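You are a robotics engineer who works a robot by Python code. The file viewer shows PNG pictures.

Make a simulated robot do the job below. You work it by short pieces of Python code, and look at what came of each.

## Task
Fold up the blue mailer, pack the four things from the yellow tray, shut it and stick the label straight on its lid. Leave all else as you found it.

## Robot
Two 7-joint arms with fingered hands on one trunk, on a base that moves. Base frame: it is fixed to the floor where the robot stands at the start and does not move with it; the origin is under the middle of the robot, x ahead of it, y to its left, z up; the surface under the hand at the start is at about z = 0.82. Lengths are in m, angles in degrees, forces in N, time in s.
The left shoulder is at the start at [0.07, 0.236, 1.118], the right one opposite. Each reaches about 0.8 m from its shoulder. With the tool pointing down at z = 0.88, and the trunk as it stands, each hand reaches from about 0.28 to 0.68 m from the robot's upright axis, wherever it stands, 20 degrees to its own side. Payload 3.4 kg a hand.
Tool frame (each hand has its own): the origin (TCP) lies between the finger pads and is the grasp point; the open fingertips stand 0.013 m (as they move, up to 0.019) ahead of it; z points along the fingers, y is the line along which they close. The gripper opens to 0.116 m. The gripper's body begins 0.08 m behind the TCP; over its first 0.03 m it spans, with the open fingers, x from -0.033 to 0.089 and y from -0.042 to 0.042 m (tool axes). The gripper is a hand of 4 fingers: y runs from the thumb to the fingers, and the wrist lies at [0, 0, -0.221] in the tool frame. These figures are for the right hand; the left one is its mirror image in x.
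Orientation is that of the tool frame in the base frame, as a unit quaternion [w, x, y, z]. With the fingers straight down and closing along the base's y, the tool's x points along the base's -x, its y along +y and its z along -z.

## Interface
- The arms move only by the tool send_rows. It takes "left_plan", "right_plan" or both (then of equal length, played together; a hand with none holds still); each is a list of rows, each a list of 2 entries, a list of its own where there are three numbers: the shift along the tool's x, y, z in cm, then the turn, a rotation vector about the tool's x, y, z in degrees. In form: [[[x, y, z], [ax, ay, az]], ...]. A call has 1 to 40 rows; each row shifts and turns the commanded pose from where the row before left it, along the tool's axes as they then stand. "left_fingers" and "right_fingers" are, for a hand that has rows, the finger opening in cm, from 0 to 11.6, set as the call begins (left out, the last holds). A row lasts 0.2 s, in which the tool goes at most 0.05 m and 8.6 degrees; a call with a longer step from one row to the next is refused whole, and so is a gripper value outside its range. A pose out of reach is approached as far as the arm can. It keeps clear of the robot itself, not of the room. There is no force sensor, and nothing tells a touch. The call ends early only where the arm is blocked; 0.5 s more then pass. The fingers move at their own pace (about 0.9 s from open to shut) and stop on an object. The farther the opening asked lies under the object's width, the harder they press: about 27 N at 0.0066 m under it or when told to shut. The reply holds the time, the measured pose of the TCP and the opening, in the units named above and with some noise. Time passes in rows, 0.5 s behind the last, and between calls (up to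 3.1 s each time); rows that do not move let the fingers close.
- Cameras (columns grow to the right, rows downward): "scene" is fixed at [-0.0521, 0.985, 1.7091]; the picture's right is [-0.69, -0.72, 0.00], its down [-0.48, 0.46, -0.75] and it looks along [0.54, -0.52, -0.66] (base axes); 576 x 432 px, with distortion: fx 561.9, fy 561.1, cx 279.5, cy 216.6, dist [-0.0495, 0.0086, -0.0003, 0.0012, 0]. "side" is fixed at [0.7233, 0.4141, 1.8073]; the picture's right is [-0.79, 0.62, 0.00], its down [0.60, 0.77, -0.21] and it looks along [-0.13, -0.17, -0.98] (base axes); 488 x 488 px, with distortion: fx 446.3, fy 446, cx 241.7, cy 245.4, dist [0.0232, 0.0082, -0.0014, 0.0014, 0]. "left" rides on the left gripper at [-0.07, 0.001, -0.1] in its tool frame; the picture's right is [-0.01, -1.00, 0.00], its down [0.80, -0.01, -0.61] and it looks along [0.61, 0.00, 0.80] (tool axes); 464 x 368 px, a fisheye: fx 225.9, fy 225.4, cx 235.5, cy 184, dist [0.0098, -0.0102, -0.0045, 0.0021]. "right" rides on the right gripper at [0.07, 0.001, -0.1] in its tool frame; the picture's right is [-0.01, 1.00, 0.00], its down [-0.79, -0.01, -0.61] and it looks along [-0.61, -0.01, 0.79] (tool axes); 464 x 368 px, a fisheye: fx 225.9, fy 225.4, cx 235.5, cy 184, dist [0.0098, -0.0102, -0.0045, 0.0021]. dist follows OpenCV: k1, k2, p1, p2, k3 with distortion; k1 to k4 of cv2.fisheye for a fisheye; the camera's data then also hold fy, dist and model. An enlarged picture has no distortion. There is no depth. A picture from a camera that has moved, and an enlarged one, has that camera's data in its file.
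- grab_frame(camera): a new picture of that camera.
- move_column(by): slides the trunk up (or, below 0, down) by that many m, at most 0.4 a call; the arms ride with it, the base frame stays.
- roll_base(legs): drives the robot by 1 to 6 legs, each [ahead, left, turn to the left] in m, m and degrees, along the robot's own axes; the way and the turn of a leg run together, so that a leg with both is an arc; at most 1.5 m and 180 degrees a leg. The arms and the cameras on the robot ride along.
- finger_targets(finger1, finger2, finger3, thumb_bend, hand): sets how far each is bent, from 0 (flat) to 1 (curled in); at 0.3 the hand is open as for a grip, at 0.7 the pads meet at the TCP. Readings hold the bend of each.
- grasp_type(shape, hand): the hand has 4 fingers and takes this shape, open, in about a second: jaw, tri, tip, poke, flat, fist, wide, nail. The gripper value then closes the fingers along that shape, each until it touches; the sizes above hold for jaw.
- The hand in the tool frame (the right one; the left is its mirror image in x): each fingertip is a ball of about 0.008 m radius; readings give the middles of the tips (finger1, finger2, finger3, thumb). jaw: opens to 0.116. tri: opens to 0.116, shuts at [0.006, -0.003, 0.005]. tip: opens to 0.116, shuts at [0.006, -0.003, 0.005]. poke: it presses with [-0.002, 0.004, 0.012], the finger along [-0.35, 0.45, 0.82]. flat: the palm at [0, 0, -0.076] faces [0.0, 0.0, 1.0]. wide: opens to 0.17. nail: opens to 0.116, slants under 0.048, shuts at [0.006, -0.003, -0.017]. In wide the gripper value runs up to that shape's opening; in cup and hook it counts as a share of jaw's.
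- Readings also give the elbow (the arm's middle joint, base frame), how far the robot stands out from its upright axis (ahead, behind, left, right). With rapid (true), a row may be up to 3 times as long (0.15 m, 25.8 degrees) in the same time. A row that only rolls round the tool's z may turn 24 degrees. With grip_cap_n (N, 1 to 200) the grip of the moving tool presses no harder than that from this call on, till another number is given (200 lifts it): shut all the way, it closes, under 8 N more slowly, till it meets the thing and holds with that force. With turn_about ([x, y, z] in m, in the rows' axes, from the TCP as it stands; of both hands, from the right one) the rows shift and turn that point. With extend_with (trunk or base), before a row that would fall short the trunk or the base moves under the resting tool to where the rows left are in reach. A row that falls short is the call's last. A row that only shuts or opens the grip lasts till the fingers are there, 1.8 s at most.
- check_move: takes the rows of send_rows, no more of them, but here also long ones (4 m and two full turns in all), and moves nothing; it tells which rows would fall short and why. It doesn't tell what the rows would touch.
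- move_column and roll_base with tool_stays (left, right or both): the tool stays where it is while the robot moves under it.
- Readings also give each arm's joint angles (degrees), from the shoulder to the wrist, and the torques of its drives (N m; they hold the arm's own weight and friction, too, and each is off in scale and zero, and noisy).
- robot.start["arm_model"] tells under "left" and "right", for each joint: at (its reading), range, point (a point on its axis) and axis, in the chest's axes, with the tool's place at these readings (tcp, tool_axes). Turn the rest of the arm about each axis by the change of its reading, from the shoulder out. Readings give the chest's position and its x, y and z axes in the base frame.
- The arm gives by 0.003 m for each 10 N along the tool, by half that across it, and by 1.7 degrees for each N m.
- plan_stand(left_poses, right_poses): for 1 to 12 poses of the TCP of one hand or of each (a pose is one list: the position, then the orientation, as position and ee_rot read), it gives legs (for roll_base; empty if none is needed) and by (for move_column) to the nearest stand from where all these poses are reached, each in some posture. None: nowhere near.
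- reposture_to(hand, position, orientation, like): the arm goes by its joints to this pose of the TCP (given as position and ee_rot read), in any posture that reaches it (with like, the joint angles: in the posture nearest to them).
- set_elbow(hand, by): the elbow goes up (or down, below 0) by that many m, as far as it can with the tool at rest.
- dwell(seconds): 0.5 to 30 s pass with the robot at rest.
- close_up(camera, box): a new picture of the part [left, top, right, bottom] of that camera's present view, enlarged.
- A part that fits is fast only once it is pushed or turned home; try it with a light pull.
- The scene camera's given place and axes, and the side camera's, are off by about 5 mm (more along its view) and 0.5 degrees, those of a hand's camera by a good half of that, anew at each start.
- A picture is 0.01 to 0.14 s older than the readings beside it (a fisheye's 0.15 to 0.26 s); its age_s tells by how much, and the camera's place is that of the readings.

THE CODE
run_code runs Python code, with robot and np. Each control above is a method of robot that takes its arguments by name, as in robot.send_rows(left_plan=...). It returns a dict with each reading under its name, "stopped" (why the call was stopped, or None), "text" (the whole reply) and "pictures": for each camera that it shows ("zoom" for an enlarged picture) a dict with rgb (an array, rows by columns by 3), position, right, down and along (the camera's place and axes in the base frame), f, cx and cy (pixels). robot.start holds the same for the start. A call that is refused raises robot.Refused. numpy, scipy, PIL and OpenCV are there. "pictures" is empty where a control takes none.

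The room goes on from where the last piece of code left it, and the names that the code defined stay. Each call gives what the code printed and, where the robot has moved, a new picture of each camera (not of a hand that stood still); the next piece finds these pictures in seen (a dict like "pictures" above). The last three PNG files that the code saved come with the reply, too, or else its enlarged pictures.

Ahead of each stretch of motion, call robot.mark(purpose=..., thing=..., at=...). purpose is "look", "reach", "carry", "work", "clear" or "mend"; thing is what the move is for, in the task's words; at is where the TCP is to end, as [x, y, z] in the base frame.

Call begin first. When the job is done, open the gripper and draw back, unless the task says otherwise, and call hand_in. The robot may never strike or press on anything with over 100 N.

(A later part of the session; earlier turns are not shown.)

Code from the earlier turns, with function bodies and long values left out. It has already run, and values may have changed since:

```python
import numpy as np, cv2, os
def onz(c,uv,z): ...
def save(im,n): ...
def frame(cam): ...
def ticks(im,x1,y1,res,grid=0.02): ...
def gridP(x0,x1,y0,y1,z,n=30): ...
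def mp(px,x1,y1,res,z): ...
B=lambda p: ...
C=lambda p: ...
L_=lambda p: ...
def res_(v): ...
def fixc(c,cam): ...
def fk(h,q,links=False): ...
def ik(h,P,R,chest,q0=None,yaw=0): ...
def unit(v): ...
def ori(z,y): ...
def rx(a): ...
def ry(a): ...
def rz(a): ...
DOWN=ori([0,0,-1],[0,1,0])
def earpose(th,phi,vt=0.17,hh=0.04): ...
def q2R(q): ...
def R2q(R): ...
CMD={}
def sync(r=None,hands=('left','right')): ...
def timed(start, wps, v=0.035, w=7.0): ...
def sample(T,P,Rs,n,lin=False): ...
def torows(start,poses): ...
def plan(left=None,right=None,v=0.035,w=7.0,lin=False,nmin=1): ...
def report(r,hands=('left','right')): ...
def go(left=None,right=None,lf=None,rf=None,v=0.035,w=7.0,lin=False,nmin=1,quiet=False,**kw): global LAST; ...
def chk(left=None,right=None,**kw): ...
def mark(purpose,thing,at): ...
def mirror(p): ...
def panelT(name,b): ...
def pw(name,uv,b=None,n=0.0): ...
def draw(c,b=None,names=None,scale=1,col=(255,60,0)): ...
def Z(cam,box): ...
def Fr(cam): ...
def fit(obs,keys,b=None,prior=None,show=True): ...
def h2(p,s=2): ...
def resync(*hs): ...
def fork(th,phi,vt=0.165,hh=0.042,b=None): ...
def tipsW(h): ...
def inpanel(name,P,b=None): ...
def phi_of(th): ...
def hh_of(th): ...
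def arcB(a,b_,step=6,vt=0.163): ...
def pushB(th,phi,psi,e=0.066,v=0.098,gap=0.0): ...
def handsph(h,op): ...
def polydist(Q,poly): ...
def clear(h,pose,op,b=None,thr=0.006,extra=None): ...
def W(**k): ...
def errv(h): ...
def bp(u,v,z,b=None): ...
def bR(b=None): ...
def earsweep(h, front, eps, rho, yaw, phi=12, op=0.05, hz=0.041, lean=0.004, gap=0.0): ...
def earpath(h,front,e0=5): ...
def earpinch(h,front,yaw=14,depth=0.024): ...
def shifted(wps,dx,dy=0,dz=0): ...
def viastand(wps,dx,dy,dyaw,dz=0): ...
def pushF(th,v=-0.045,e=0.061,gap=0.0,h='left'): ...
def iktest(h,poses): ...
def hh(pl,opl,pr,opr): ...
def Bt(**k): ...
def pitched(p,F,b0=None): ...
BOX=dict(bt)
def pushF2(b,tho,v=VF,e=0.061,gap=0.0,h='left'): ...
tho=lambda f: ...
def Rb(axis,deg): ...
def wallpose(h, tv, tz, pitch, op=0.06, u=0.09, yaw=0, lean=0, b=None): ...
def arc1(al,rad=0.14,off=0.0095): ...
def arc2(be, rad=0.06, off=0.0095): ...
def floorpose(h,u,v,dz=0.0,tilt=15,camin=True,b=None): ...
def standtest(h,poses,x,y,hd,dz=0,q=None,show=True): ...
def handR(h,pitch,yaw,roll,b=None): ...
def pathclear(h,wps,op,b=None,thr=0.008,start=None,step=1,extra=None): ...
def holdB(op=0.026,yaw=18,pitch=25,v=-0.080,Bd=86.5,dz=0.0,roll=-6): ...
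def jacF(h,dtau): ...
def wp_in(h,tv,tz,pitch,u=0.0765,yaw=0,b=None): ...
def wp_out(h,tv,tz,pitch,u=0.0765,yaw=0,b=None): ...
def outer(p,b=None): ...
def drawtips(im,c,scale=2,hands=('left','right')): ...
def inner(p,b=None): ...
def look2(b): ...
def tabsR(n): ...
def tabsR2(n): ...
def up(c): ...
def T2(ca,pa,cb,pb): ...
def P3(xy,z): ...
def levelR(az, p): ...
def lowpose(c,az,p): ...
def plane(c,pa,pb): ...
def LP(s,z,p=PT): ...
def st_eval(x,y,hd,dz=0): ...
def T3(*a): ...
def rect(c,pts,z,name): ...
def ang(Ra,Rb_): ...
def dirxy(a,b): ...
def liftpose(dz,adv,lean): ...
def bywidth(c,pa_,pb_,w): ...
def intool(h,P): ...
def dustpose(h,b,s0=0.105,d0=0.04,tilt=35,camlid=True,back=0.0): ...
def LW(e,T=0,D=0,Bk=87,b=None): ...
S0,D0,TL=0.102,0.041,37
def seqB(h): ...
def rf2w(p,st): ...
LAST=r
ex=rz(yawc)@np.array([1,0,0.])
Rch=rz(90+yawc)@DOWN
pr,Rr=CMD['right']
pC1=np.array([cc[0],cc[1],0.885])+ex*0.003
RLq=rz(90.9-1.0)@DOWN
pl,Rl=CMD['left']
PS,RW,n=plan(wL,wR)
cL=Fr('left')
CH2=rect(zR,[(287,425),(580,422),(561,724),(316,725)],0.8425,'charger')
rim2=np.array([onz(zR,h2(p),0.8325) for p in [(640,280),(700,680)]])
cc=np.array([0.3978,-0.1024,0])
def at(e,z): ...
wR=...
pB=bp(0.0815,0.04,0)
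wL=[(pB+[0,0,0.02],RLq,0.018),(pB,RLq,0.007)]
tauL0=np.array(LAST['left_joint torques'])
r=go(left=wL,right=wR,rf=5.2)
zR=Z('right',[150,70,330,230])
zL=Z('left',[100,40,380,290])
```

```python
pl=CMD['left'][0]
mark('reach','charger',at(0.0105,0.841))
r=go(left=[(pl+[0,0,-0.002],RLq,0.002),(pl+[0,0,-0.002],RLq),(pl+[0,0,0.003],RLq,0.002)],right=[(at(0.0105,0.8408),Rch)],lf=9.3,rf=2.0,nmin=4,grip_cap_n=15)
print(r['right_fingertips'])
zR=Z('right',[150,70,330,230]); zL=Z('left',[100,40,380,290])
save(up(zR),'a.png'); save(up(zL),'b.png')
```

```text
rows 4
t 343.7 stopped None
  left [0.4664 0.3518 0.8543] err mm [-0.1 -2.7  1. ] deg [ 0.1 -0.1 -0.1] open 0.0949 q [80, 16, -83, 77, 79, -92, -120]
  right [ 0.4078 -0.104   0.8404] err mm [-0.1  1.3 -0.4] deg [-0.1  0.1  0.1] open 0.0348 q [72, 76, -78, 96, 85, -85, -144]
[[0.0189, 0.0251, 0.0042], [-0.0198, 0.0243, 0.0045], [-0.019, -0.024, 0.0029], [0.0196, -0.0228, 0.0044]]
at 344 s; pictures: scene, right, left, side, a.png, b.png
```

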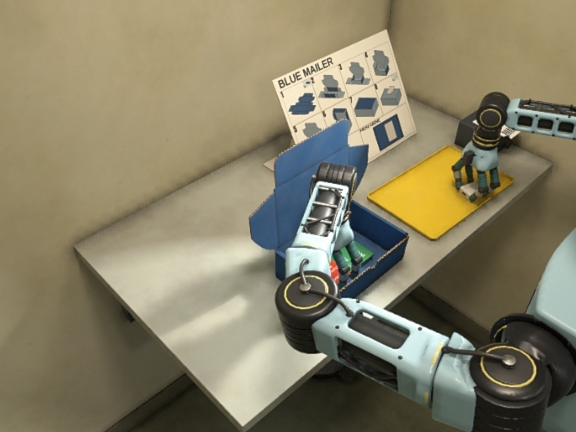

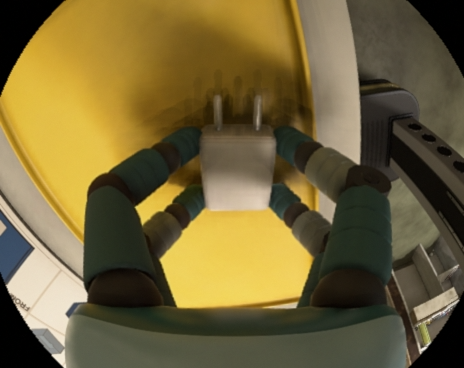

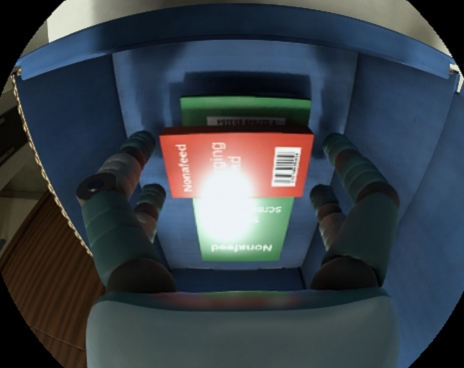

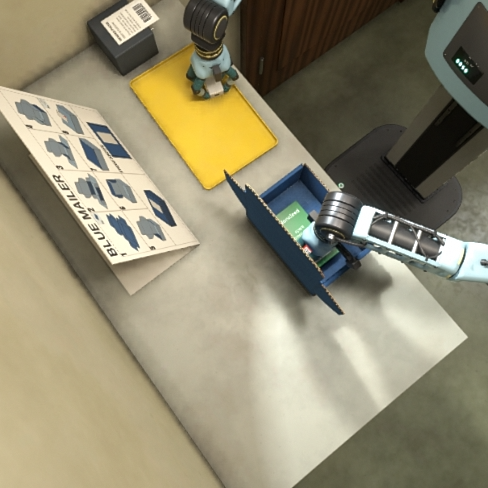

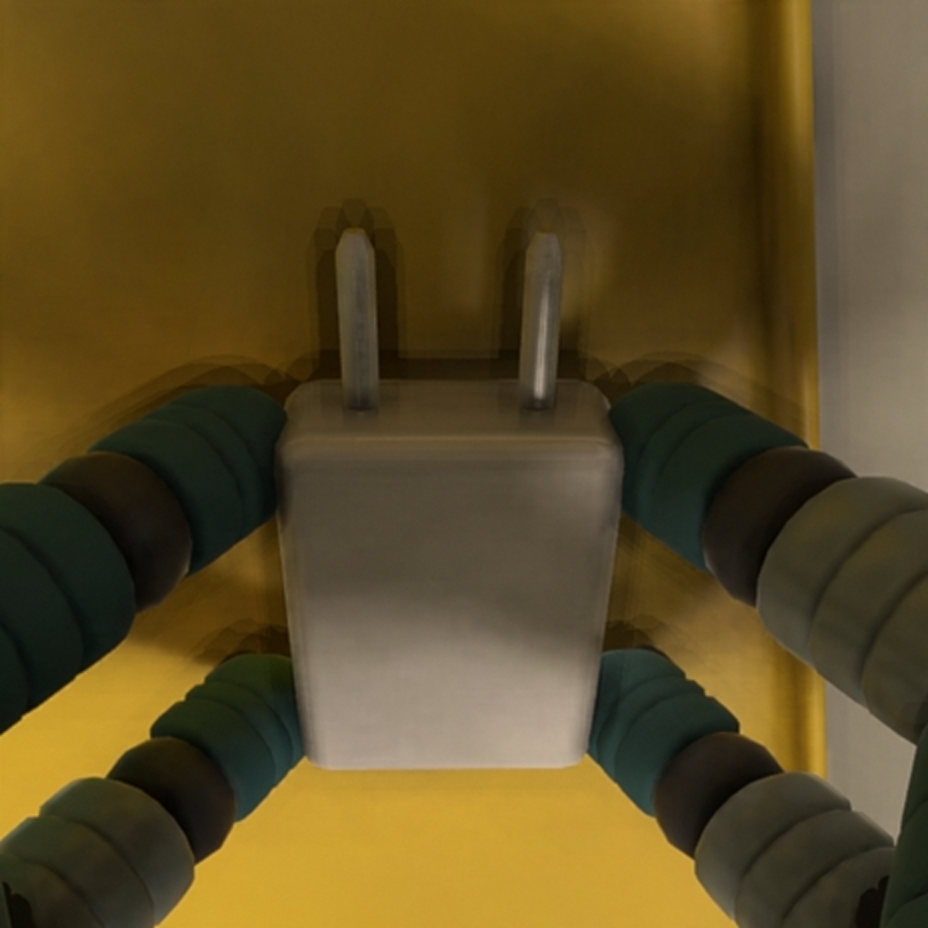

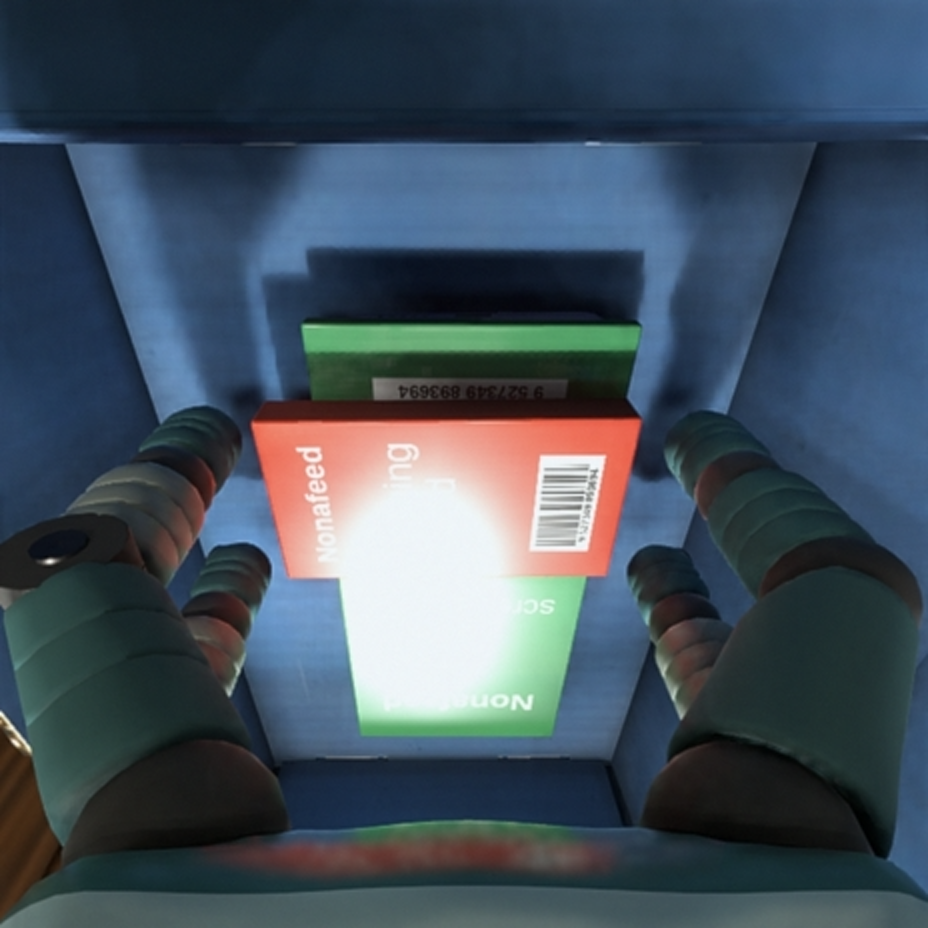

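```python
b0=dict(BOX)
preL=dustpose('left',b0,S0,D0,TL,back=0.05)
pl=CMD['left'][0]
wL=[(pl+[-0.003,0,0.06],RLq,0.025),(np.array([0.44,0.40,0.97]),rz(115)@DOWN,0.035,8),(np.array([0.43,0.50,1.02]),rx(-12)@rz(180)@DOWN,0.035,8),(np.array([0.49,0.535,1.05]),rx(-27)@rz(230)@DOWN,0.035,8),(preL[0],preL[1],0.03,8)]
print(np.round(preL[0],3),np.round(preL[1],2),ang(wL[-2][1],preL[1]))
pathclear('left',wL,0.095,thr=0.012); iktest('left',wL)
pr,Rr=CMD['right']
pK=bp(0.086,-0.028,0); pK[2]=0.8525; Rq=rz(90.9)@DOWN
wR=[(pr+[0.002,0.004,0.035],Rr,0.015),(np.array([0.42,0.03,0.935]),rz(80)@DOWN,0.03),(np.array([0.455,0.22,0.945]),rz(89)@DOWN,0.03),(pK+[-0.002,-0.003,0.06],Rq,0.025),(pK+[0,0,0.015],Rq,0.018),(pK,Rq,0.008)]
pathclear('right',wR,0.035,thr=0.012)
PS,RW,n=plan(wL,wR); print(n,[round(float(np.linalg.norm(a[0]-b[0])),2) for a,b in zip(PS['left'],PS['right'])])
chk(left=wL,right=wR);
```

```text
[0.551 0.497 1.042] [[-0.05  1.   -0.04]
 [ 0.8   0.02 -0.6 ]
 [-0.6  -0.06 -0.8 ]] 43.818511334275456
left 0 [0.081 0.04  0.058] ['B/thtip 12']
[0.463 0.354 0.913] [  96.   17.  -95.   78.   96.  -88. -120.] 0.0 elbow [0.29 0.6  1.14] wrist [0.46 0.35 1.13]
[0.44 0.4  0.97] [106.  27. -98.  89. 104. -90. -95.] 0.0 elbow [0.27 0.65 1.19] wrist [0.44 0.4  1.19]
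[0.43 0.5  1.02] [107.  51. -92.  96. 111. -92. -43.] 0.0 elbow [0.2  0.74 1.18] wrist [0.43 0.55 1.24]
[0.49  0.535 1.05 ] [101.  49. -83.  74. 117. -94. -10.] 0.0 elbow [0.22 0.74 1.16] wrist [0.49 0.64 1.25]
[0.551 0.497 1.042] [ 94.  31. -73.  44. 116. -97.  22.] 0.0 elbow [0.27 0.67 1.14] wrist [0.56 0.63 1.22]
26 [0.46, 0.46, 0.46, 0.47, 0.47, 0.46, 0.44, 0.43, 0.42, 0.41, 0.4, 0.38, 0.37, 0.35, 0.34, 0.33, 0.31, 0.3, 0.29, 0.29, 0.29, 0.29, 0.3, 0.3, 0.3, 0.29]
26 every row is in reach
left fingertips at the last pose, as now bent (base frame): [[0.606, 0.478, 1.047], [0.604, 0.509, 1.025], [0.495, 0.507, 1.031], [0.496, 0.477, 1.054]]
right fingertips at the last pose, as now bent (base frame): [[0.448, 0.268, 0.848], [0.447, 0.306, 0.848], [0.496, 0.306, 0.848], [0.496, 0.268, 0.848]]
at 344 s; pictures: scene, side
```

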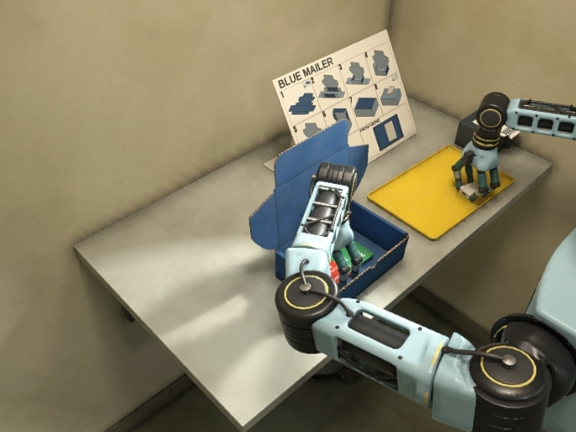

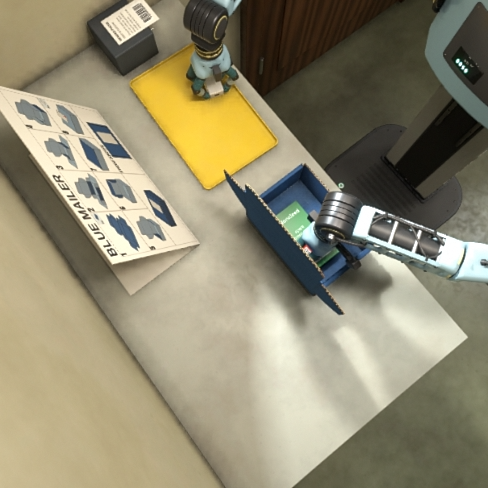

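```python
wR[-1]=(pK+[0,0,0.002],Rq,0.008)
mark('carry','charger',pK)
r=go(left=wL,right=wR)
print(r['chest position'],r['left_elbow'])
zR=Z('right',[100,20,370,290]); cL=Fr('left')
save(up(zR),'a.png'); save(drawtips(draw(cL,BOX,['lid','DL','T'],2),cL,hands=('left',)),'b.png')
```

```text
rows 26
t 350.5 stopped None
  left [0.5503 0.4961 1.0429] err mm [-0.8 -1.3  1. ] deg [ 0.1 -0.2 -0.2] open 0.0948 q [92, 32, -70, 48, 113, -97, 24]
  right [0.4716 0.2888 0.8555] err mm [-0.5  2.2  1. ] deg [ 0.2 -0.1 -0.3] open 0.0353 q [80, 15, -84, 74, 80, -91, -121]
[-0.0461, 0.3167, 1.1205] [0.2647, 0.6732, 1.1405]
at 350 s; pictures: scene, right, left, side, a.png, b.png
```

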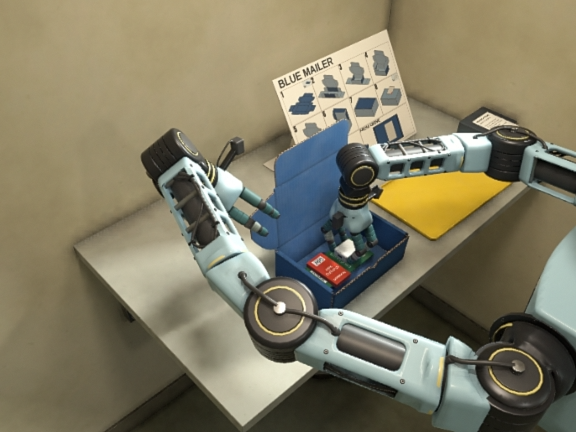

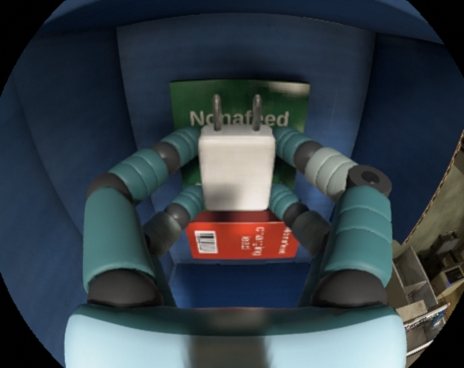

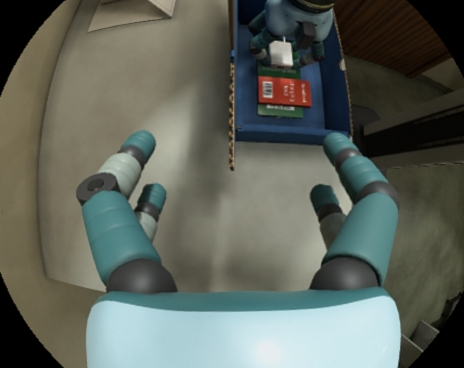

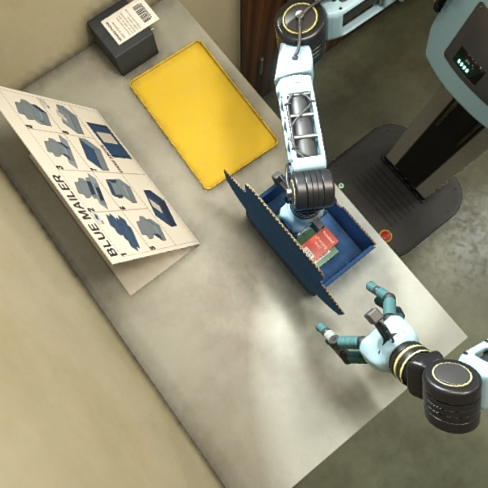

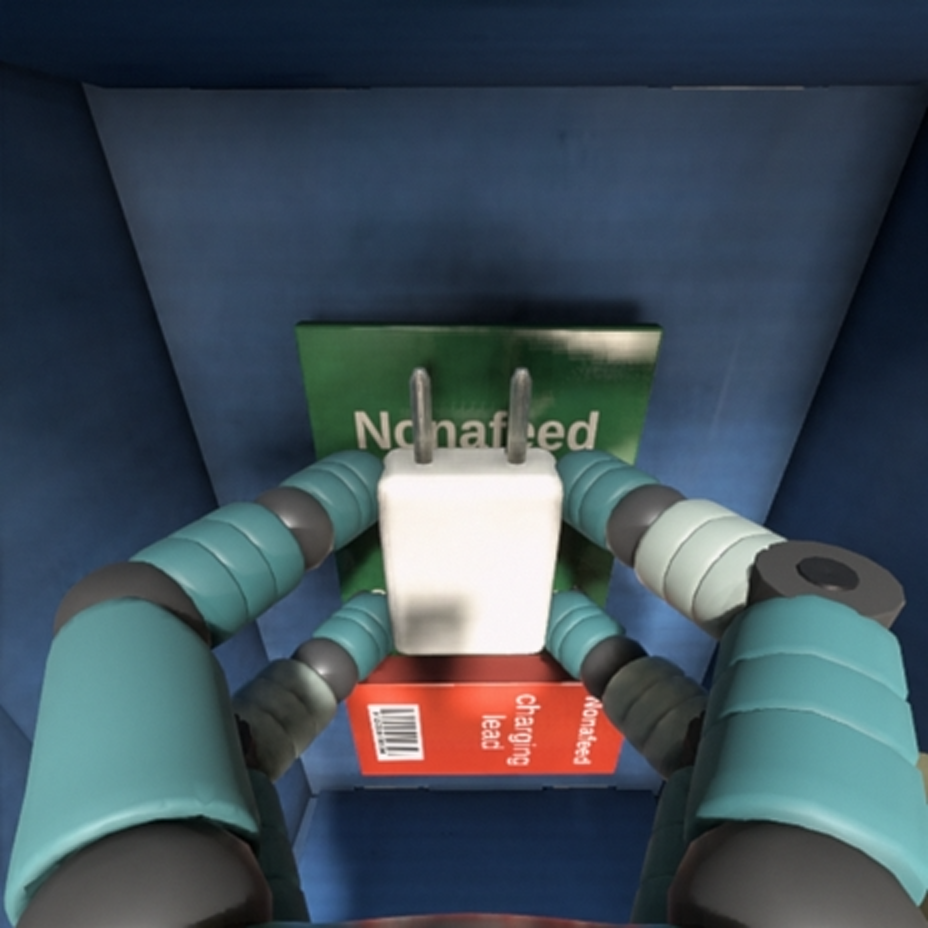

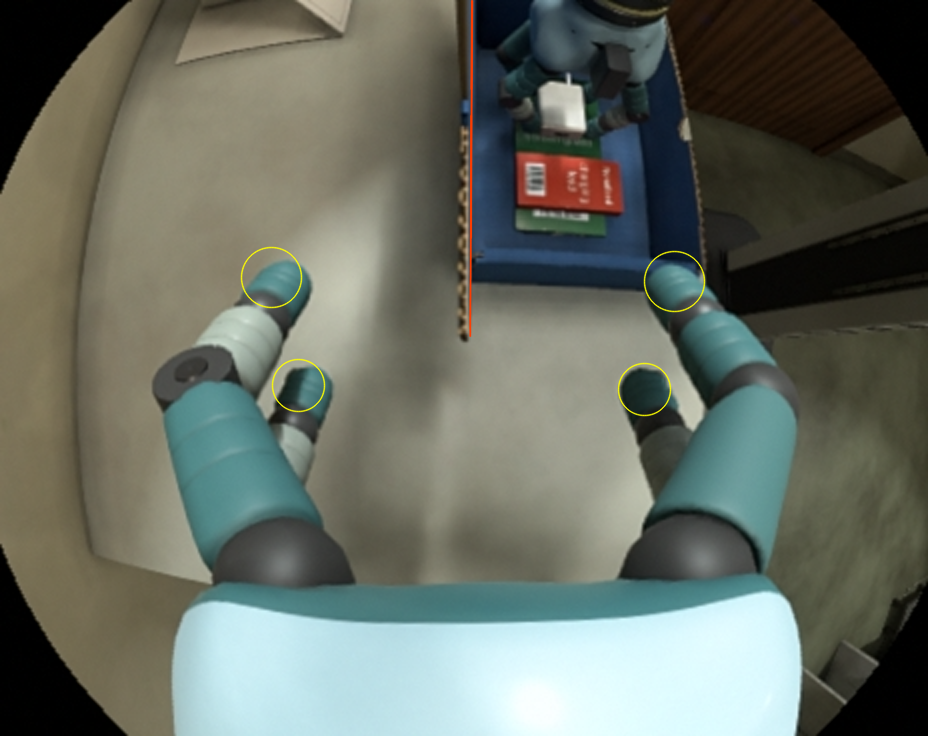

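```python
OFFL=np.array([0.0035,0.001,0.0]); 
pinL=dustpose('left',b0,S0,D0,TL)
mark('carry','charger',pK)
r=go(left=[(pinL[0]+OFFL,pinL[1])],right=[(pK+[0,0,-0.0013],Rq)],lf=2.6,v=0.014)
cL=Fr('left'); zL=Z('left',[150,60,320,240])
save(drawtips(draw(zL,BOX,['lid','DL','T'],2),zL,hands=('left',)),'b.png')
cC=Z('scene',[220,150,330,270]); save(drawtips(draw(cC,BOX,['lid','DL','T'],2),cC,hands=('left',)),'a.png')
```

```text
rows 4
t 351.9 stopped None
  left [0.553  0.4676 1.0042] err mm [ 0.3 -0.7  2.2] deg [ 0.1 -0.2 -0.2] open 0.0266 q [88, 31, -72, 52, 114, -91, 25]
  right [0.4716 0.2869 0.8528] err mm [-0.5  0.3  1.6] deg [ 0.2 -0.1 -0.3] open 0.0354 q [80, 15, -84, 74, 80, -90, -122]
at 352 s; pictures: scene, left, side, b.png, a.png
```

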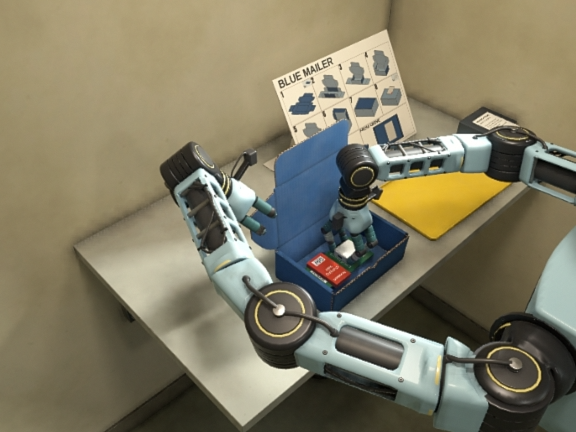

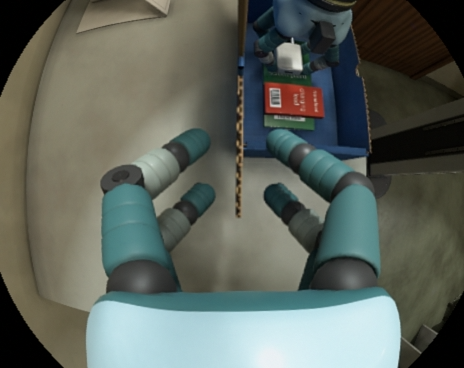

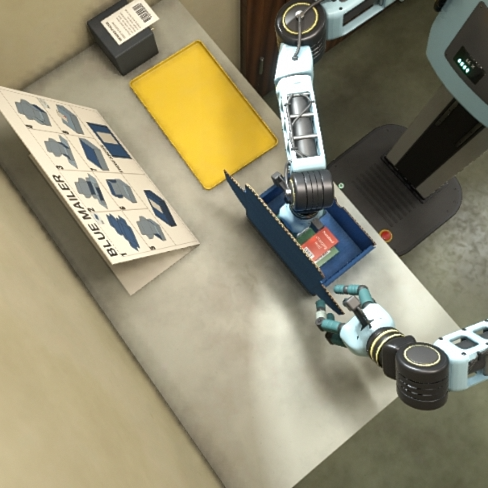

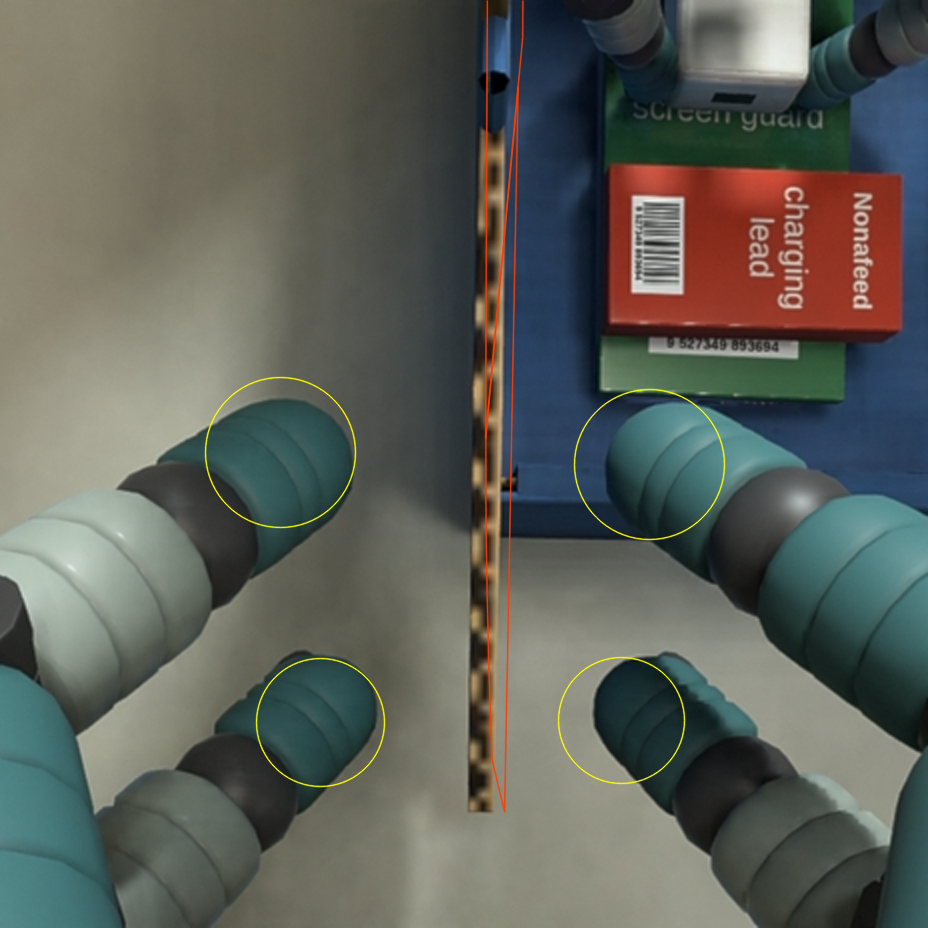

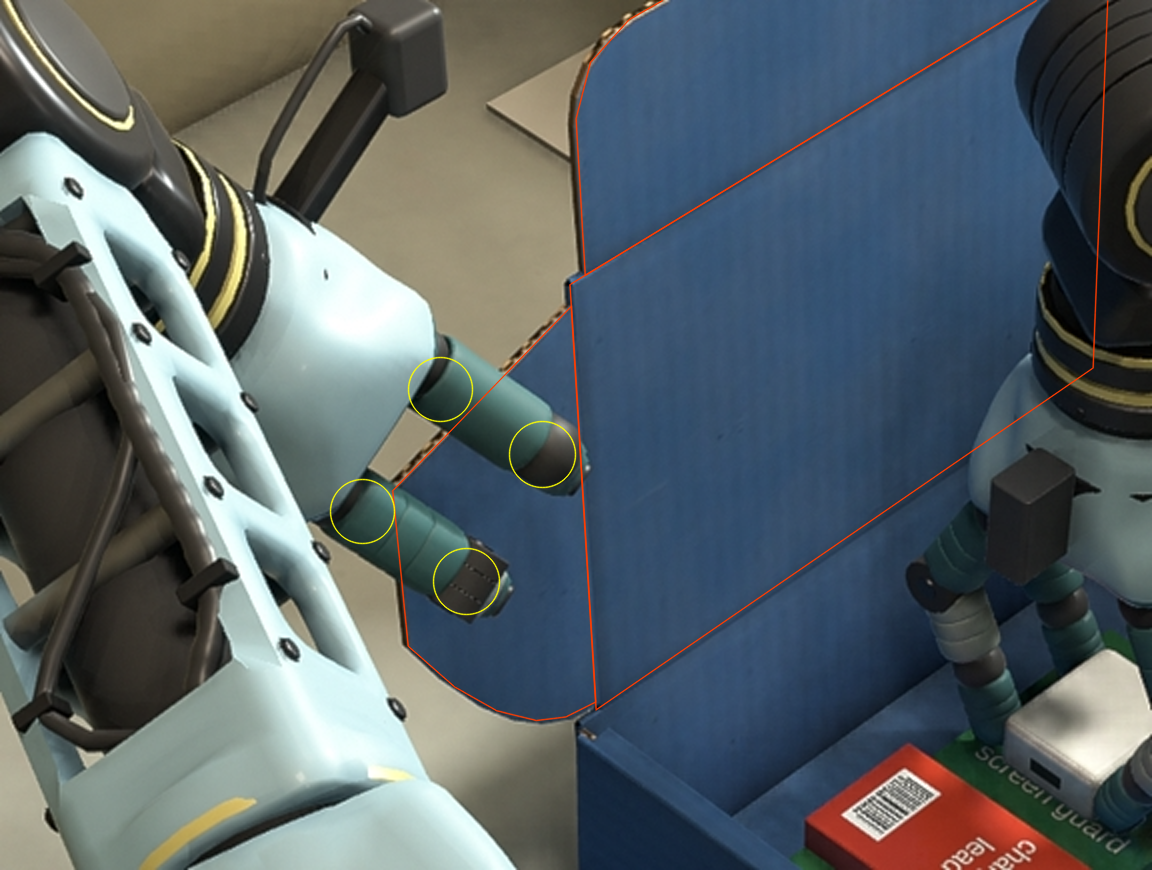

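```python
preR=dustpose('right',b0,S0,D0,TL,back=0.045)
pr=CMD['right'][0]
wR=[(pr+[0,0,0.003],Rq,0.0015),(pr+[-0.004,0,0.06],Rq,0.025),(np.array([0.445,0.22,0.97]),rz(65)@DOWN,0.035,8),(np.array([0.435,0.125,1.02]),rx(12)@DOWN,0.035,8),(np.array([0.495,0.097,1.05]),rx(27)@rz(-50)@DOWN,0.035,8),(preR[0],preR[1],0.03,8)]
pathclear('right',wR,0.052,thr=0.012); iktest('right',wR[1:])
mark('clear','charger',preR[0])
r=go(right=wR,rf=5.2)
print(r['chest position'],r['right_elbow'])
cR=Fr('right'); cS=Z('side',[200,140,400,340]); cC=Z('scene',[230,110,450,330])
save(drawtips(draw(cR,BOX,['lid','DR','T'],2),cR,hands=('right',)),'a.png'); save(drawtips(draw(cS,BOX,['F','B','lid','T','DL','DR','SL','SR'],2),cS),'b.png'); save(up(cC),'c.png')
```

```text
[0.468 0.287 0.911] [  95.   15.  -95.   75.   96.  -88. -121.] 0.0 elbow [0.29 0.04 1.14] wrist [0.47 0.29 1.13]
[0.445 0.22  0.97 ] [106.  29. -98.  89. 104. -90. -96.] 0.0 elbow [ 0.27 -0.03  1.19] wrist [0.45 0.22 1.19]
[0.435 0.125 1.02 ] [107.  51. -92.  96. 110. -92. -43.] 0.0 elbow [ 0.21 -0.12  1.18] wrist [0.44 0.08 1.24]
[0.495 0.097 1.05 ] [100.  49. -83.  74. 117. -93. -10.] 0.0 elbow [ 0.22 -0.11  1.16] wrist [ 0.49 -0.    1.25]
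[0.553 0.137 1.038] [ 93.  32. -73.  48. 115. -95.  25.] 0.0 elbow [ 0.27 -0.04  1.14] wrist [0.56 0.   1.21]
rows 28
t 359.5 stopped None
  left [0.5528 0.4672 1.0039] err mm [ 0.1 -1.1  1.9] deg [ 0.1 -0.2 -0.2] open 0.0242 q [89, 31, -74, 52, 115, -90, 25]
  right [0.5517 0.1385 1.039 ] err mm [-1.2  1.2  0.9] deg [ 0.2 -0.2  0.1] open 0.052 q [90, 33, -67, 50, 111, -96, 26]
[-0.0459, 0.3149, 1.1202] [0.2612, -0.046, 1.131]
at 360 s; pictures: scene, right, side, a.png, b.png, c.png
```

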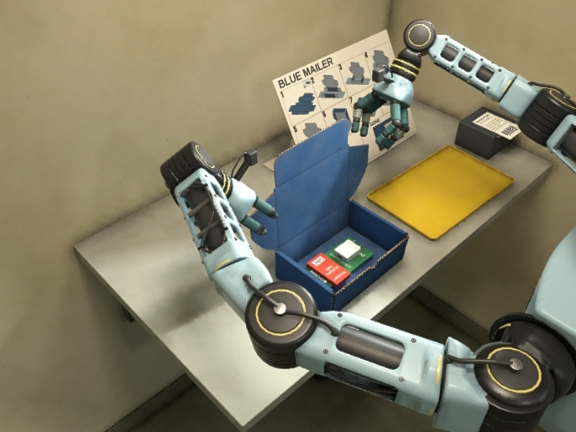

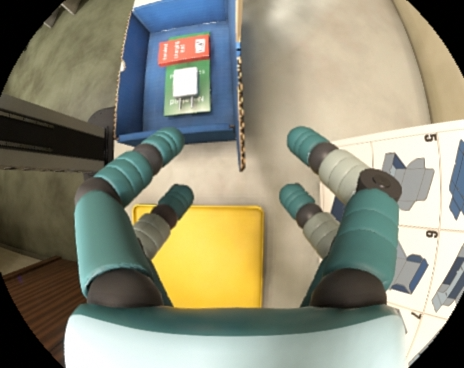

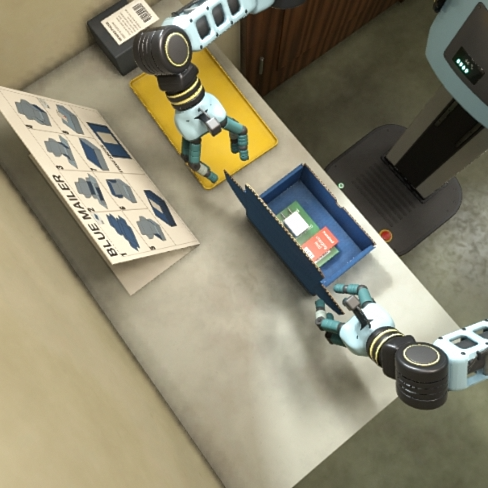

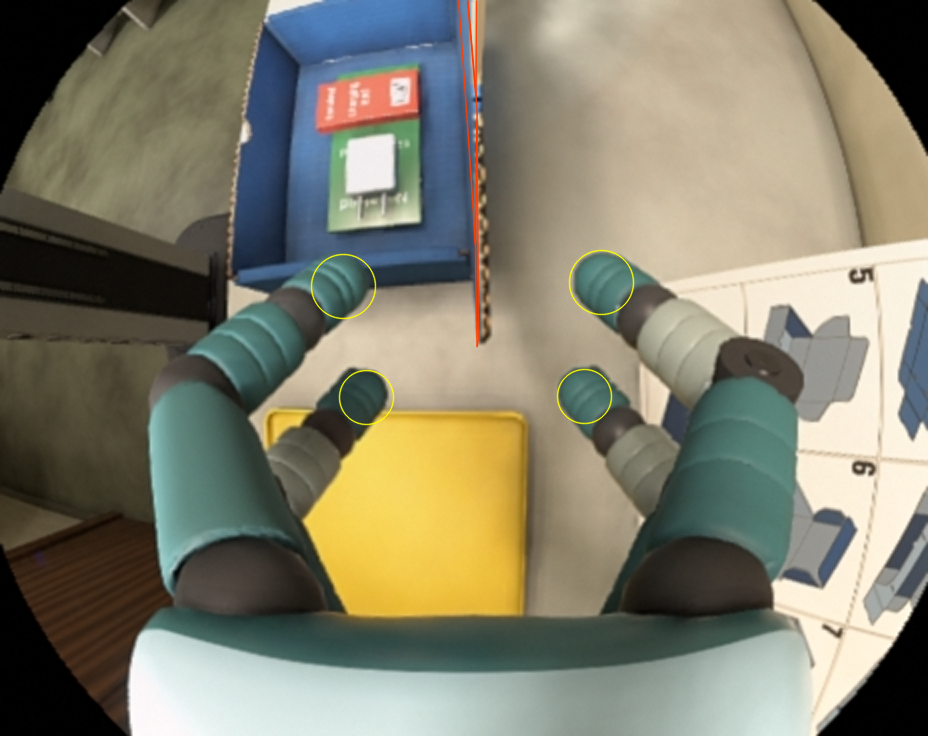

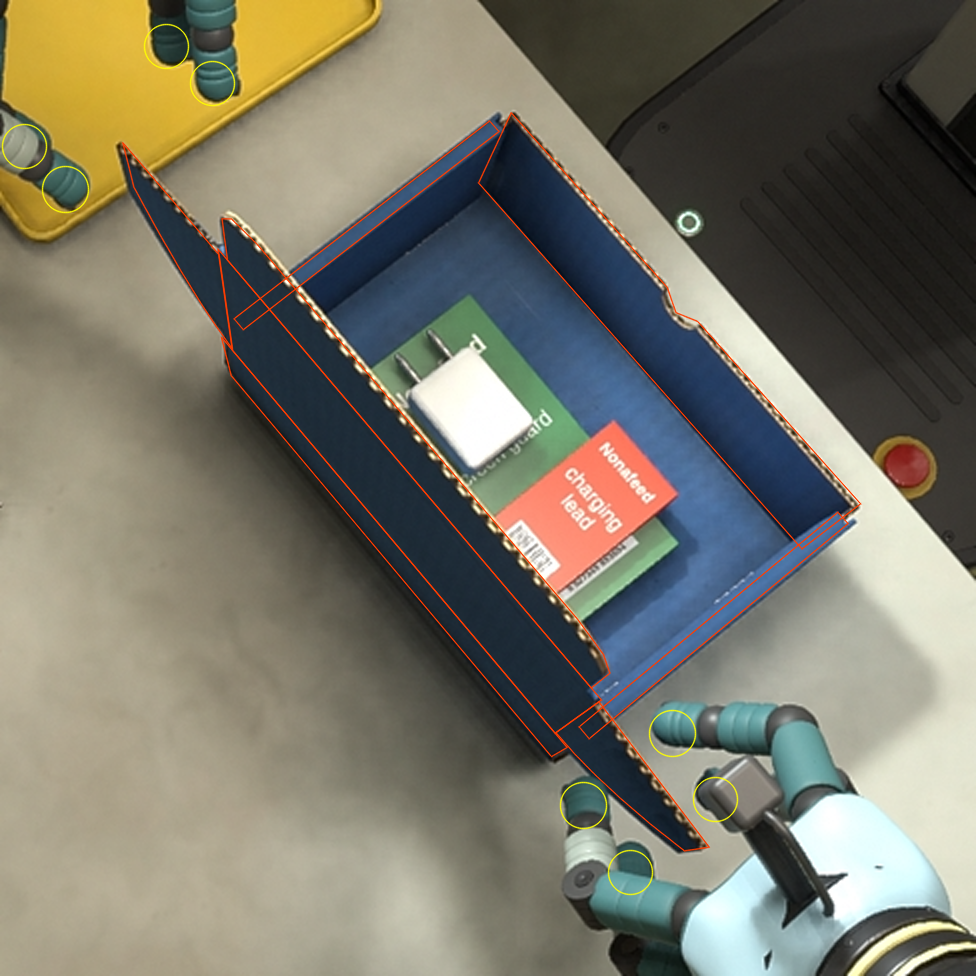

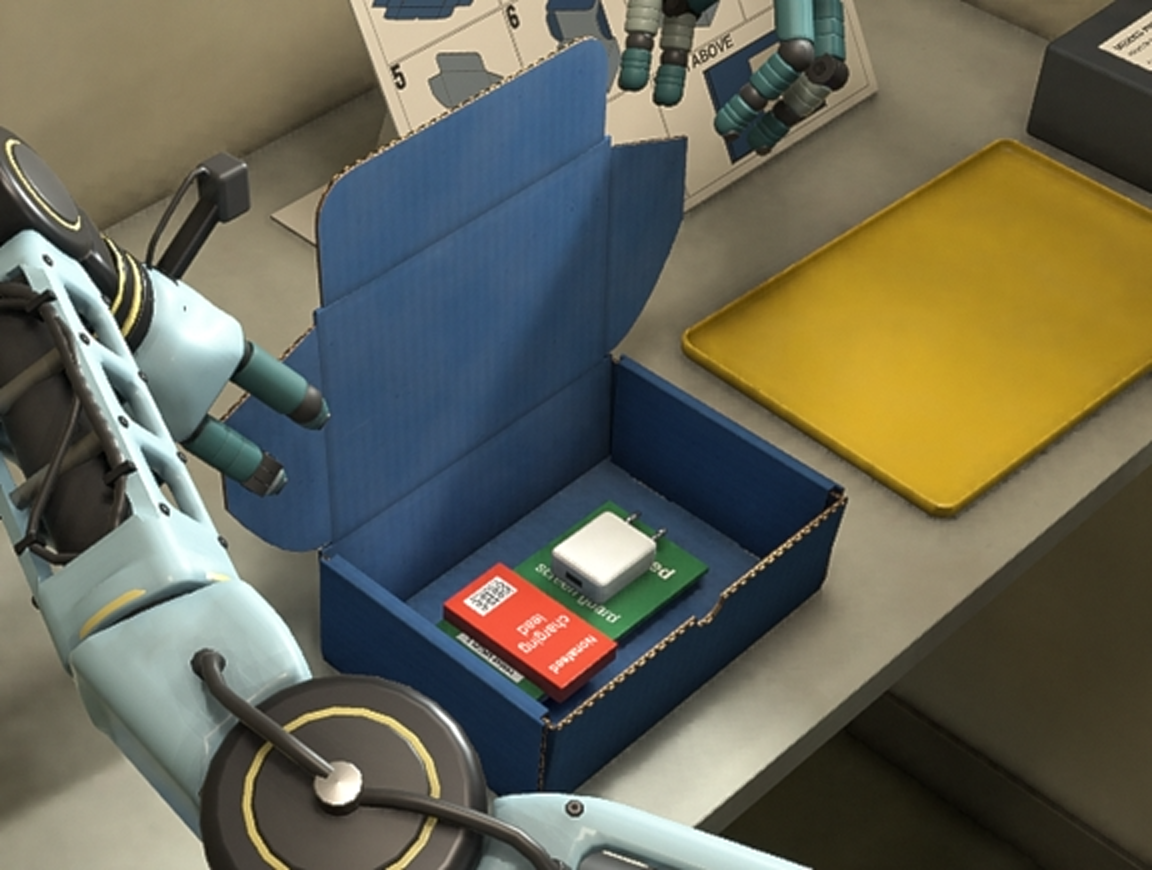

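```python
def fh(f,h,v,b=None,Bk=87):
    return bp(0.153+0.075*np.cos(np.radians(Bk))-f,v,0.075*np.sin(np.radians(Bk))+h,b)
def uv2(a): return np.array([np.cos(np.radians(a)),np.sin(np.radians(a))])
def neartip(e,T,r): return 0.149*uv2(e)+r*uv2(e-T)+0.010*uv2(e-T+90)
def alpha_touch(e,T,r,D):
    n=neartip(e,T,r); hgt=0.010-n@uv2(e+90); return e-np.degrees(np.arcsin(np.clip(hgt/D,-1,1)))+90
def vpose(e,T,r,al,D=0.08,v=-0.02,b=None,Bk=87,side=1):
    n=neartip(e,T,r); c=uv2(al-90); q=n-c*D/2+uv2(al)*0.005
    a=bR(b)@np.array([-uv2(al)[0],0,uv2(al)[1]]); x=bR(b)@np.array([0,side*1.0,0]); z=-a
    return fh(q[0],q[1],v,b,Bk),np.stack([x,np.cross(z,x),z],1)
for e,T in[(45,0),(45,30),(45,55),(36,80),(28,102),(20,102),(15,98)]: print(e,T,[round(alpha_touch(e,T,r,0.08),1) for r in(0.04,0.05)])
seqC=[vpose(45,0,0.055,105),vpose(45,30,0.055,100),vpose(45,55,0.05,98),vpose(36,80,0.045,90),vpose(28,102,0.04,78),vpose(20,102,0.04,70)]
for dz in(0,0.07,0.12):
    print('dz',dz); standtest('right',seqC,-0.05,0.315,0.5,dz,q=[90,30,-70,100,70,-95,60])
    back=[(fh(-0.033,0.04,0.0),rz(0.9)@DOWN),(fh(-0.033,-0.025,0.0),rz(0.9)@DOWN)]
    standtest('left',back,-0.05,0.315,0.5,dz,q=[90,30,-70,60,90,-95,100])
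```

```text
45 0 [np.float64(135.0), np.float64(135.0)]
45 30 [np.float64(119.5), np.float64(115.8)]
45 55 [np.float64(107.4), np.float64(100.6)]
36 80 [np.float64(89.4), np.float64(80.0)]
28 102 [np.float64(78.2), np.float64(68.3)]
20 102 [np.float64(70.2), np.float64(60.3)]
15 98 [np.float64(65.4), np.float64(55.4)]
dz 0
[0.446 0.294 1.042] [ 110.    4.  -98.   52.  121. -107.   50.] 0.0 elbow [0.28 0.09 1.21] wrist [0.5  0.3  1.26]
[0.427 0.294 1.024] [110.  11. -98.  69. 118. -99.  58.] 0.0 elbow [0.28 0.05 1.21] wrist [0.47 0.29 1.24]
[0.427 0.294 1.002] [109.  13. -98.  74. 115. -96.  60.] 0.0 elbow [0.28 0.04 1.2 ] wrist [0.46 0.29 1.22]
[0.423 0.294 0.965] [106.  18. -98.  87. 105. -88.  67.] 0.0 elbow [0.28 0.02 1.19] wrist [0.42 0.29 1.19]
[0.429 0.294 0.944] [104.  22. -98.  98.  91. -83.  76.] 0.0 elbow [0.28 0.01 1.18] wrist [0.38 0.29 1.16]
[0.423 0.294 0.928] [102.  24. -99. 107.  79. -81.  85.] 0.0 elbow [ 0.28 -0.    1.17] wrist [0.35 0.29 1.14]
[0.576 0.316 0.936] [ 93. -17. -85.  11.  87. -91. 119.] 11.0 elbow [0.27 0.44 1.14] wrist [0.55 0.33 1.16]
[0.576 0.316 0.871] [ 87. -17. -88.  11.  86. -84. 119.] 10.8 elbow [0.27 0.44 1.11] wrist [0.55 0.33 1.09]
dz 0.07
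[0.446 0.294 1.042] [ 101.    7.  -96.   59.  114. -101.   52.] 0.0 elbow [0.29 0.07 1.24] wrist [0.5  0.29 1.26]
[0.427 0.294 1.024] [102.  13. -98.  74. 111. -94.  60.] 0.0 elbow [0.29 0.04 1.24] wrist [0.47 0.29 1.24]
[0.427 0.294 1.002] [100.  15. -98.  78. 108. -91.  61.] 0.0 elbow [0.29 0.04 1.23] wrist [0.46 0.29 1.22]
[0.423 0.294 0.965] [ 96.  19. -98.  88.  96. -84.  69.] 0.0 elbow [0.29 0.02 1.21] wrist [0.42 0.29 1.19]
[0.429 0.294 0.944] [ 93.  22. -98.  99.  80. -80.  78.] 0.0 elbow [0.29 0.01 1.2 ] wrist [0.38 0.29 1.16]
[0.423 0.294 0.928] [ 89.  23. -99. 106.  67. -80.  86.] 0.0 elbow [ 0.29 -0.    1.18] wrist [0.35 0.29 1.14]
[0.576 0.316 0.936] [ 86. -17. -83.  11.  81. -84. 119.] 10.9 elbow [0.27 0.44 1.17] wrist [0.55 0.33 1.16]
[0.576 0.316 0.871] [ 79. -17. -86.  11.  80. -77. 119.] 14.3 elbow [0.27 0.44 1.14] wrist [0.55 0.33 1.09]
dz 0.12
[0.446 0.294 1.042] [ 96.   8. -98.  61. 111. -97.  52.] 0.0 elbow [0.3  0.07 1.27] wrist [0.5  0.3  1.26]
[0.427 0.294 1.024] [ 96.  14. -98.  75. 106. -90.  60.] 0.0 elbow [0.3  0.04 1.26] wrist [0.47 0.29 1.24]
[0.427 0.294 1.002] [ 93.  15. -98.  78. 102. -88.  62.] 0.0 elbow [0.3  0.04 1.25] wrist [0.46 0.29 1.22]
[0.423 0.294 0.965] [ 88.  18. -97.  87.  89. -82.  69.] 0.0 elbow [0.29 0.02 1.23] wrist [0.42 0.29 1.19]
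[0.429 0.294 0.944] [ 84.  21. -97.  97.  71. -79.  78.] 0.0 elbow [0.29 0.01 1.21] wrist [0.38 0.29 1.16]
[0.423 0.294 0.928] [ 79.  23. -96. 104.  57. -80.  85.] 0.0 elbow [ 0.28 -0.    1.18] wrist [0.35 0.29 1.14]
[0.576 0.316 0.936] [ 81. -17. -85.  11.  80. -79. 119.] 13.2 elbow [0.27 0.44 1.2 ] wrist [0.55 0.33 1.16]
[0.576 0.316 0.871] [ 74. -17. -87.  11.  79. -71. 119.] 19.4 elbow [0.27 0.45 1.17] wrist [0.54 0.33 1.1 ]
at 360 s; pictures: none, as the robot has not moved
```

```python
OFFR=np.array([0.003,0.001,0.0])
pinR=dustpose('right',b0,S0,D0,TL)
mark('reach','right dust flap of the blue mailer',pinR[0]+OFFR)
r=go(right=[(pinR[0]+OFFR,pinR[1])],rf=2.4,v=0.015)
zR=Z('right',[150,60,320,240])
save(drawtips(draw(zR,BOX,['lid','DR','T'],2),zR,hands=('right',)),'b.png')
```

```text
rows 4
t 360.8 stopped None
  left [0.553  0.4673 1.0037] err mm [ 0.3 -1.   1.7] deg [ 0.1 -0.2 -0.2] open 0.0242 q [89, 31, -74, 52, 115, -90, 25]
  right [0.5529 0.1643 1.0011] err mm [-1.8 -1.1 -1.1] deg [ 0.2 -0.2  0.1] open 0.0235 q [86, 32, -67, 55, 110, -91, 28]
at 361 s; pictures: scene, right, side, b.png
```

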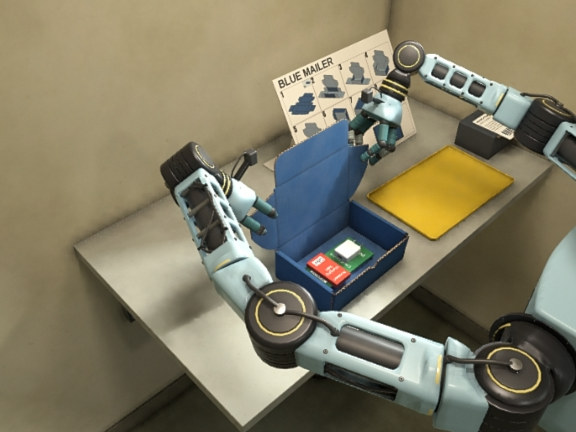

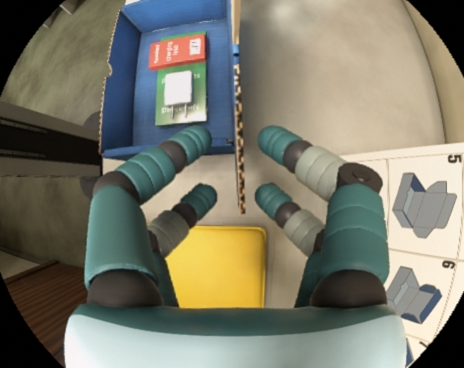

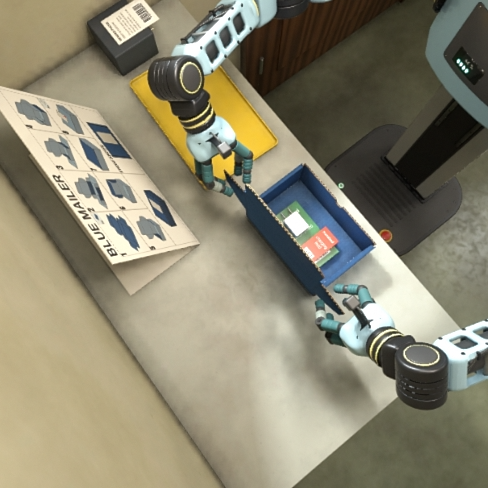

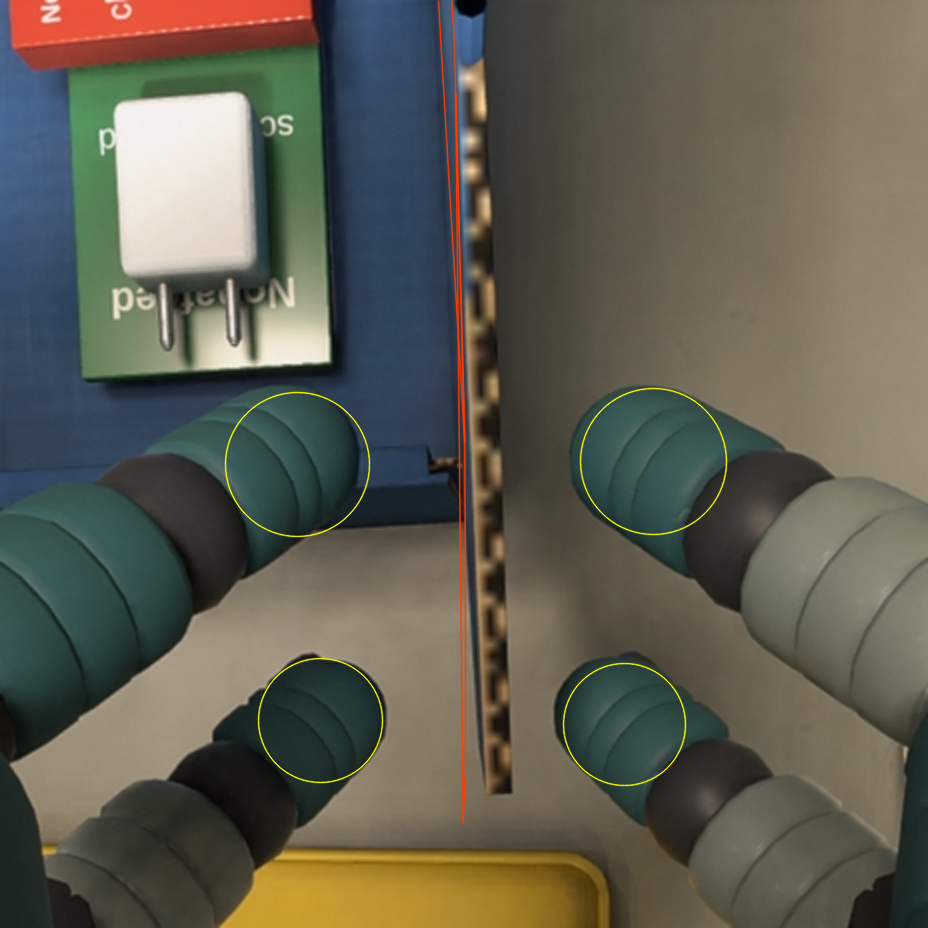

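```python
BOX['DR']=0.5; b0=dict(BOX)
OFFR=np.array([0.003,0.003,0.0]); OFFL=np.array([0.0033,0.001,-0.001])
pinR=dustpose('right',b0,S0,D0,TL)
mark('reach','dust flaps of the blue mailer',pinR[0]+OFFR)
r=go(left=[(pinL[0]+OFFL,pinL[1])],right=[(pinR[0]+OFFR,pinR[1])],lf=0,rf=0,nmin=4,grip_cap_n=200)
print(r['left_fingertips'],r['right_fingertips'])
tauL0=np.array(r['left_joint torques']); tauR0=np.array(r['right_joint torques'])
def BW(e,D,Bk): return LW(e,0,D,Bk,b0)
def dseq(L): 
    return [(dustpose('left',BW(*x),S0,D0,TL)[0]+OFFL,dustpose('left',BW(*x),S0,D0,TL)[1]) for x in L],[(dustpose('right',BW(*x),S0,D0,TL)[0]+OFFR,dustpose('right',BW(*x),S0,D0,TL)[1]) for x in L]
Lq=[(93.5,D,85) for D in np.linspace(0,93,13)[1:]]+[(e,93,87) for e in np.linspace(93.5,45,8)[1:]]
wL,wR=dseq(Lq); chk(left=wL,right=wR,w=7.5);
cS=Z('side',[200,140,400,340]); save(drawtips(draw(cS,BOX,['F','B','lid','T','DL','DR','SL','SR'],2),cS),'b.png')
```

```text
rows 4
t 362.8 stopped None
  left [0.552  0.4649 1.0026] err mm [-0.5 -3.4  1.6] deg [ 0.1 -0.2 -0.2] open 0.0 q [89, 32, -74, 53, 115, -90, 25]
  right [0.5576 0.1683 1.    ] err mm [ 1.  1. -2.] deg [-0.1  0.1 -0.3] open 0.0001 q [86, 30, -67, 50, 110, -93, 24]
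[[-0.0189, 0.0072, 0.0047], [0.0192, 0.006, 0.0041], [0.018, -0.006, 0.004], [-0.0188, -0.0052, 0.0032]] [[0.0186, 0.006, 0.0041], [-0.0192, 0.0064, 0.0037], [-0.0183, -0.006, 0.0033], [0.0189, -0.0054, 0.0035]]
19 every row is in reach
left fingertips at the last pose, as now bent (base frame): [[0.445, 0.427, 0.959], [0.44, 0.425, 0.921], [0.439, 0.413, 0.922], [0.445, 0.415, 0.959]]
right fingertips at the last pose, as now bent (base frame): [[0.447, 0.205, 0.958], [0.442, 0.207, 0.92], [0.442, 0.219, 0.92], [0.447, 0.217, 0.958]]
at 363 s; pictures: scene, right, left, side, b.png
```

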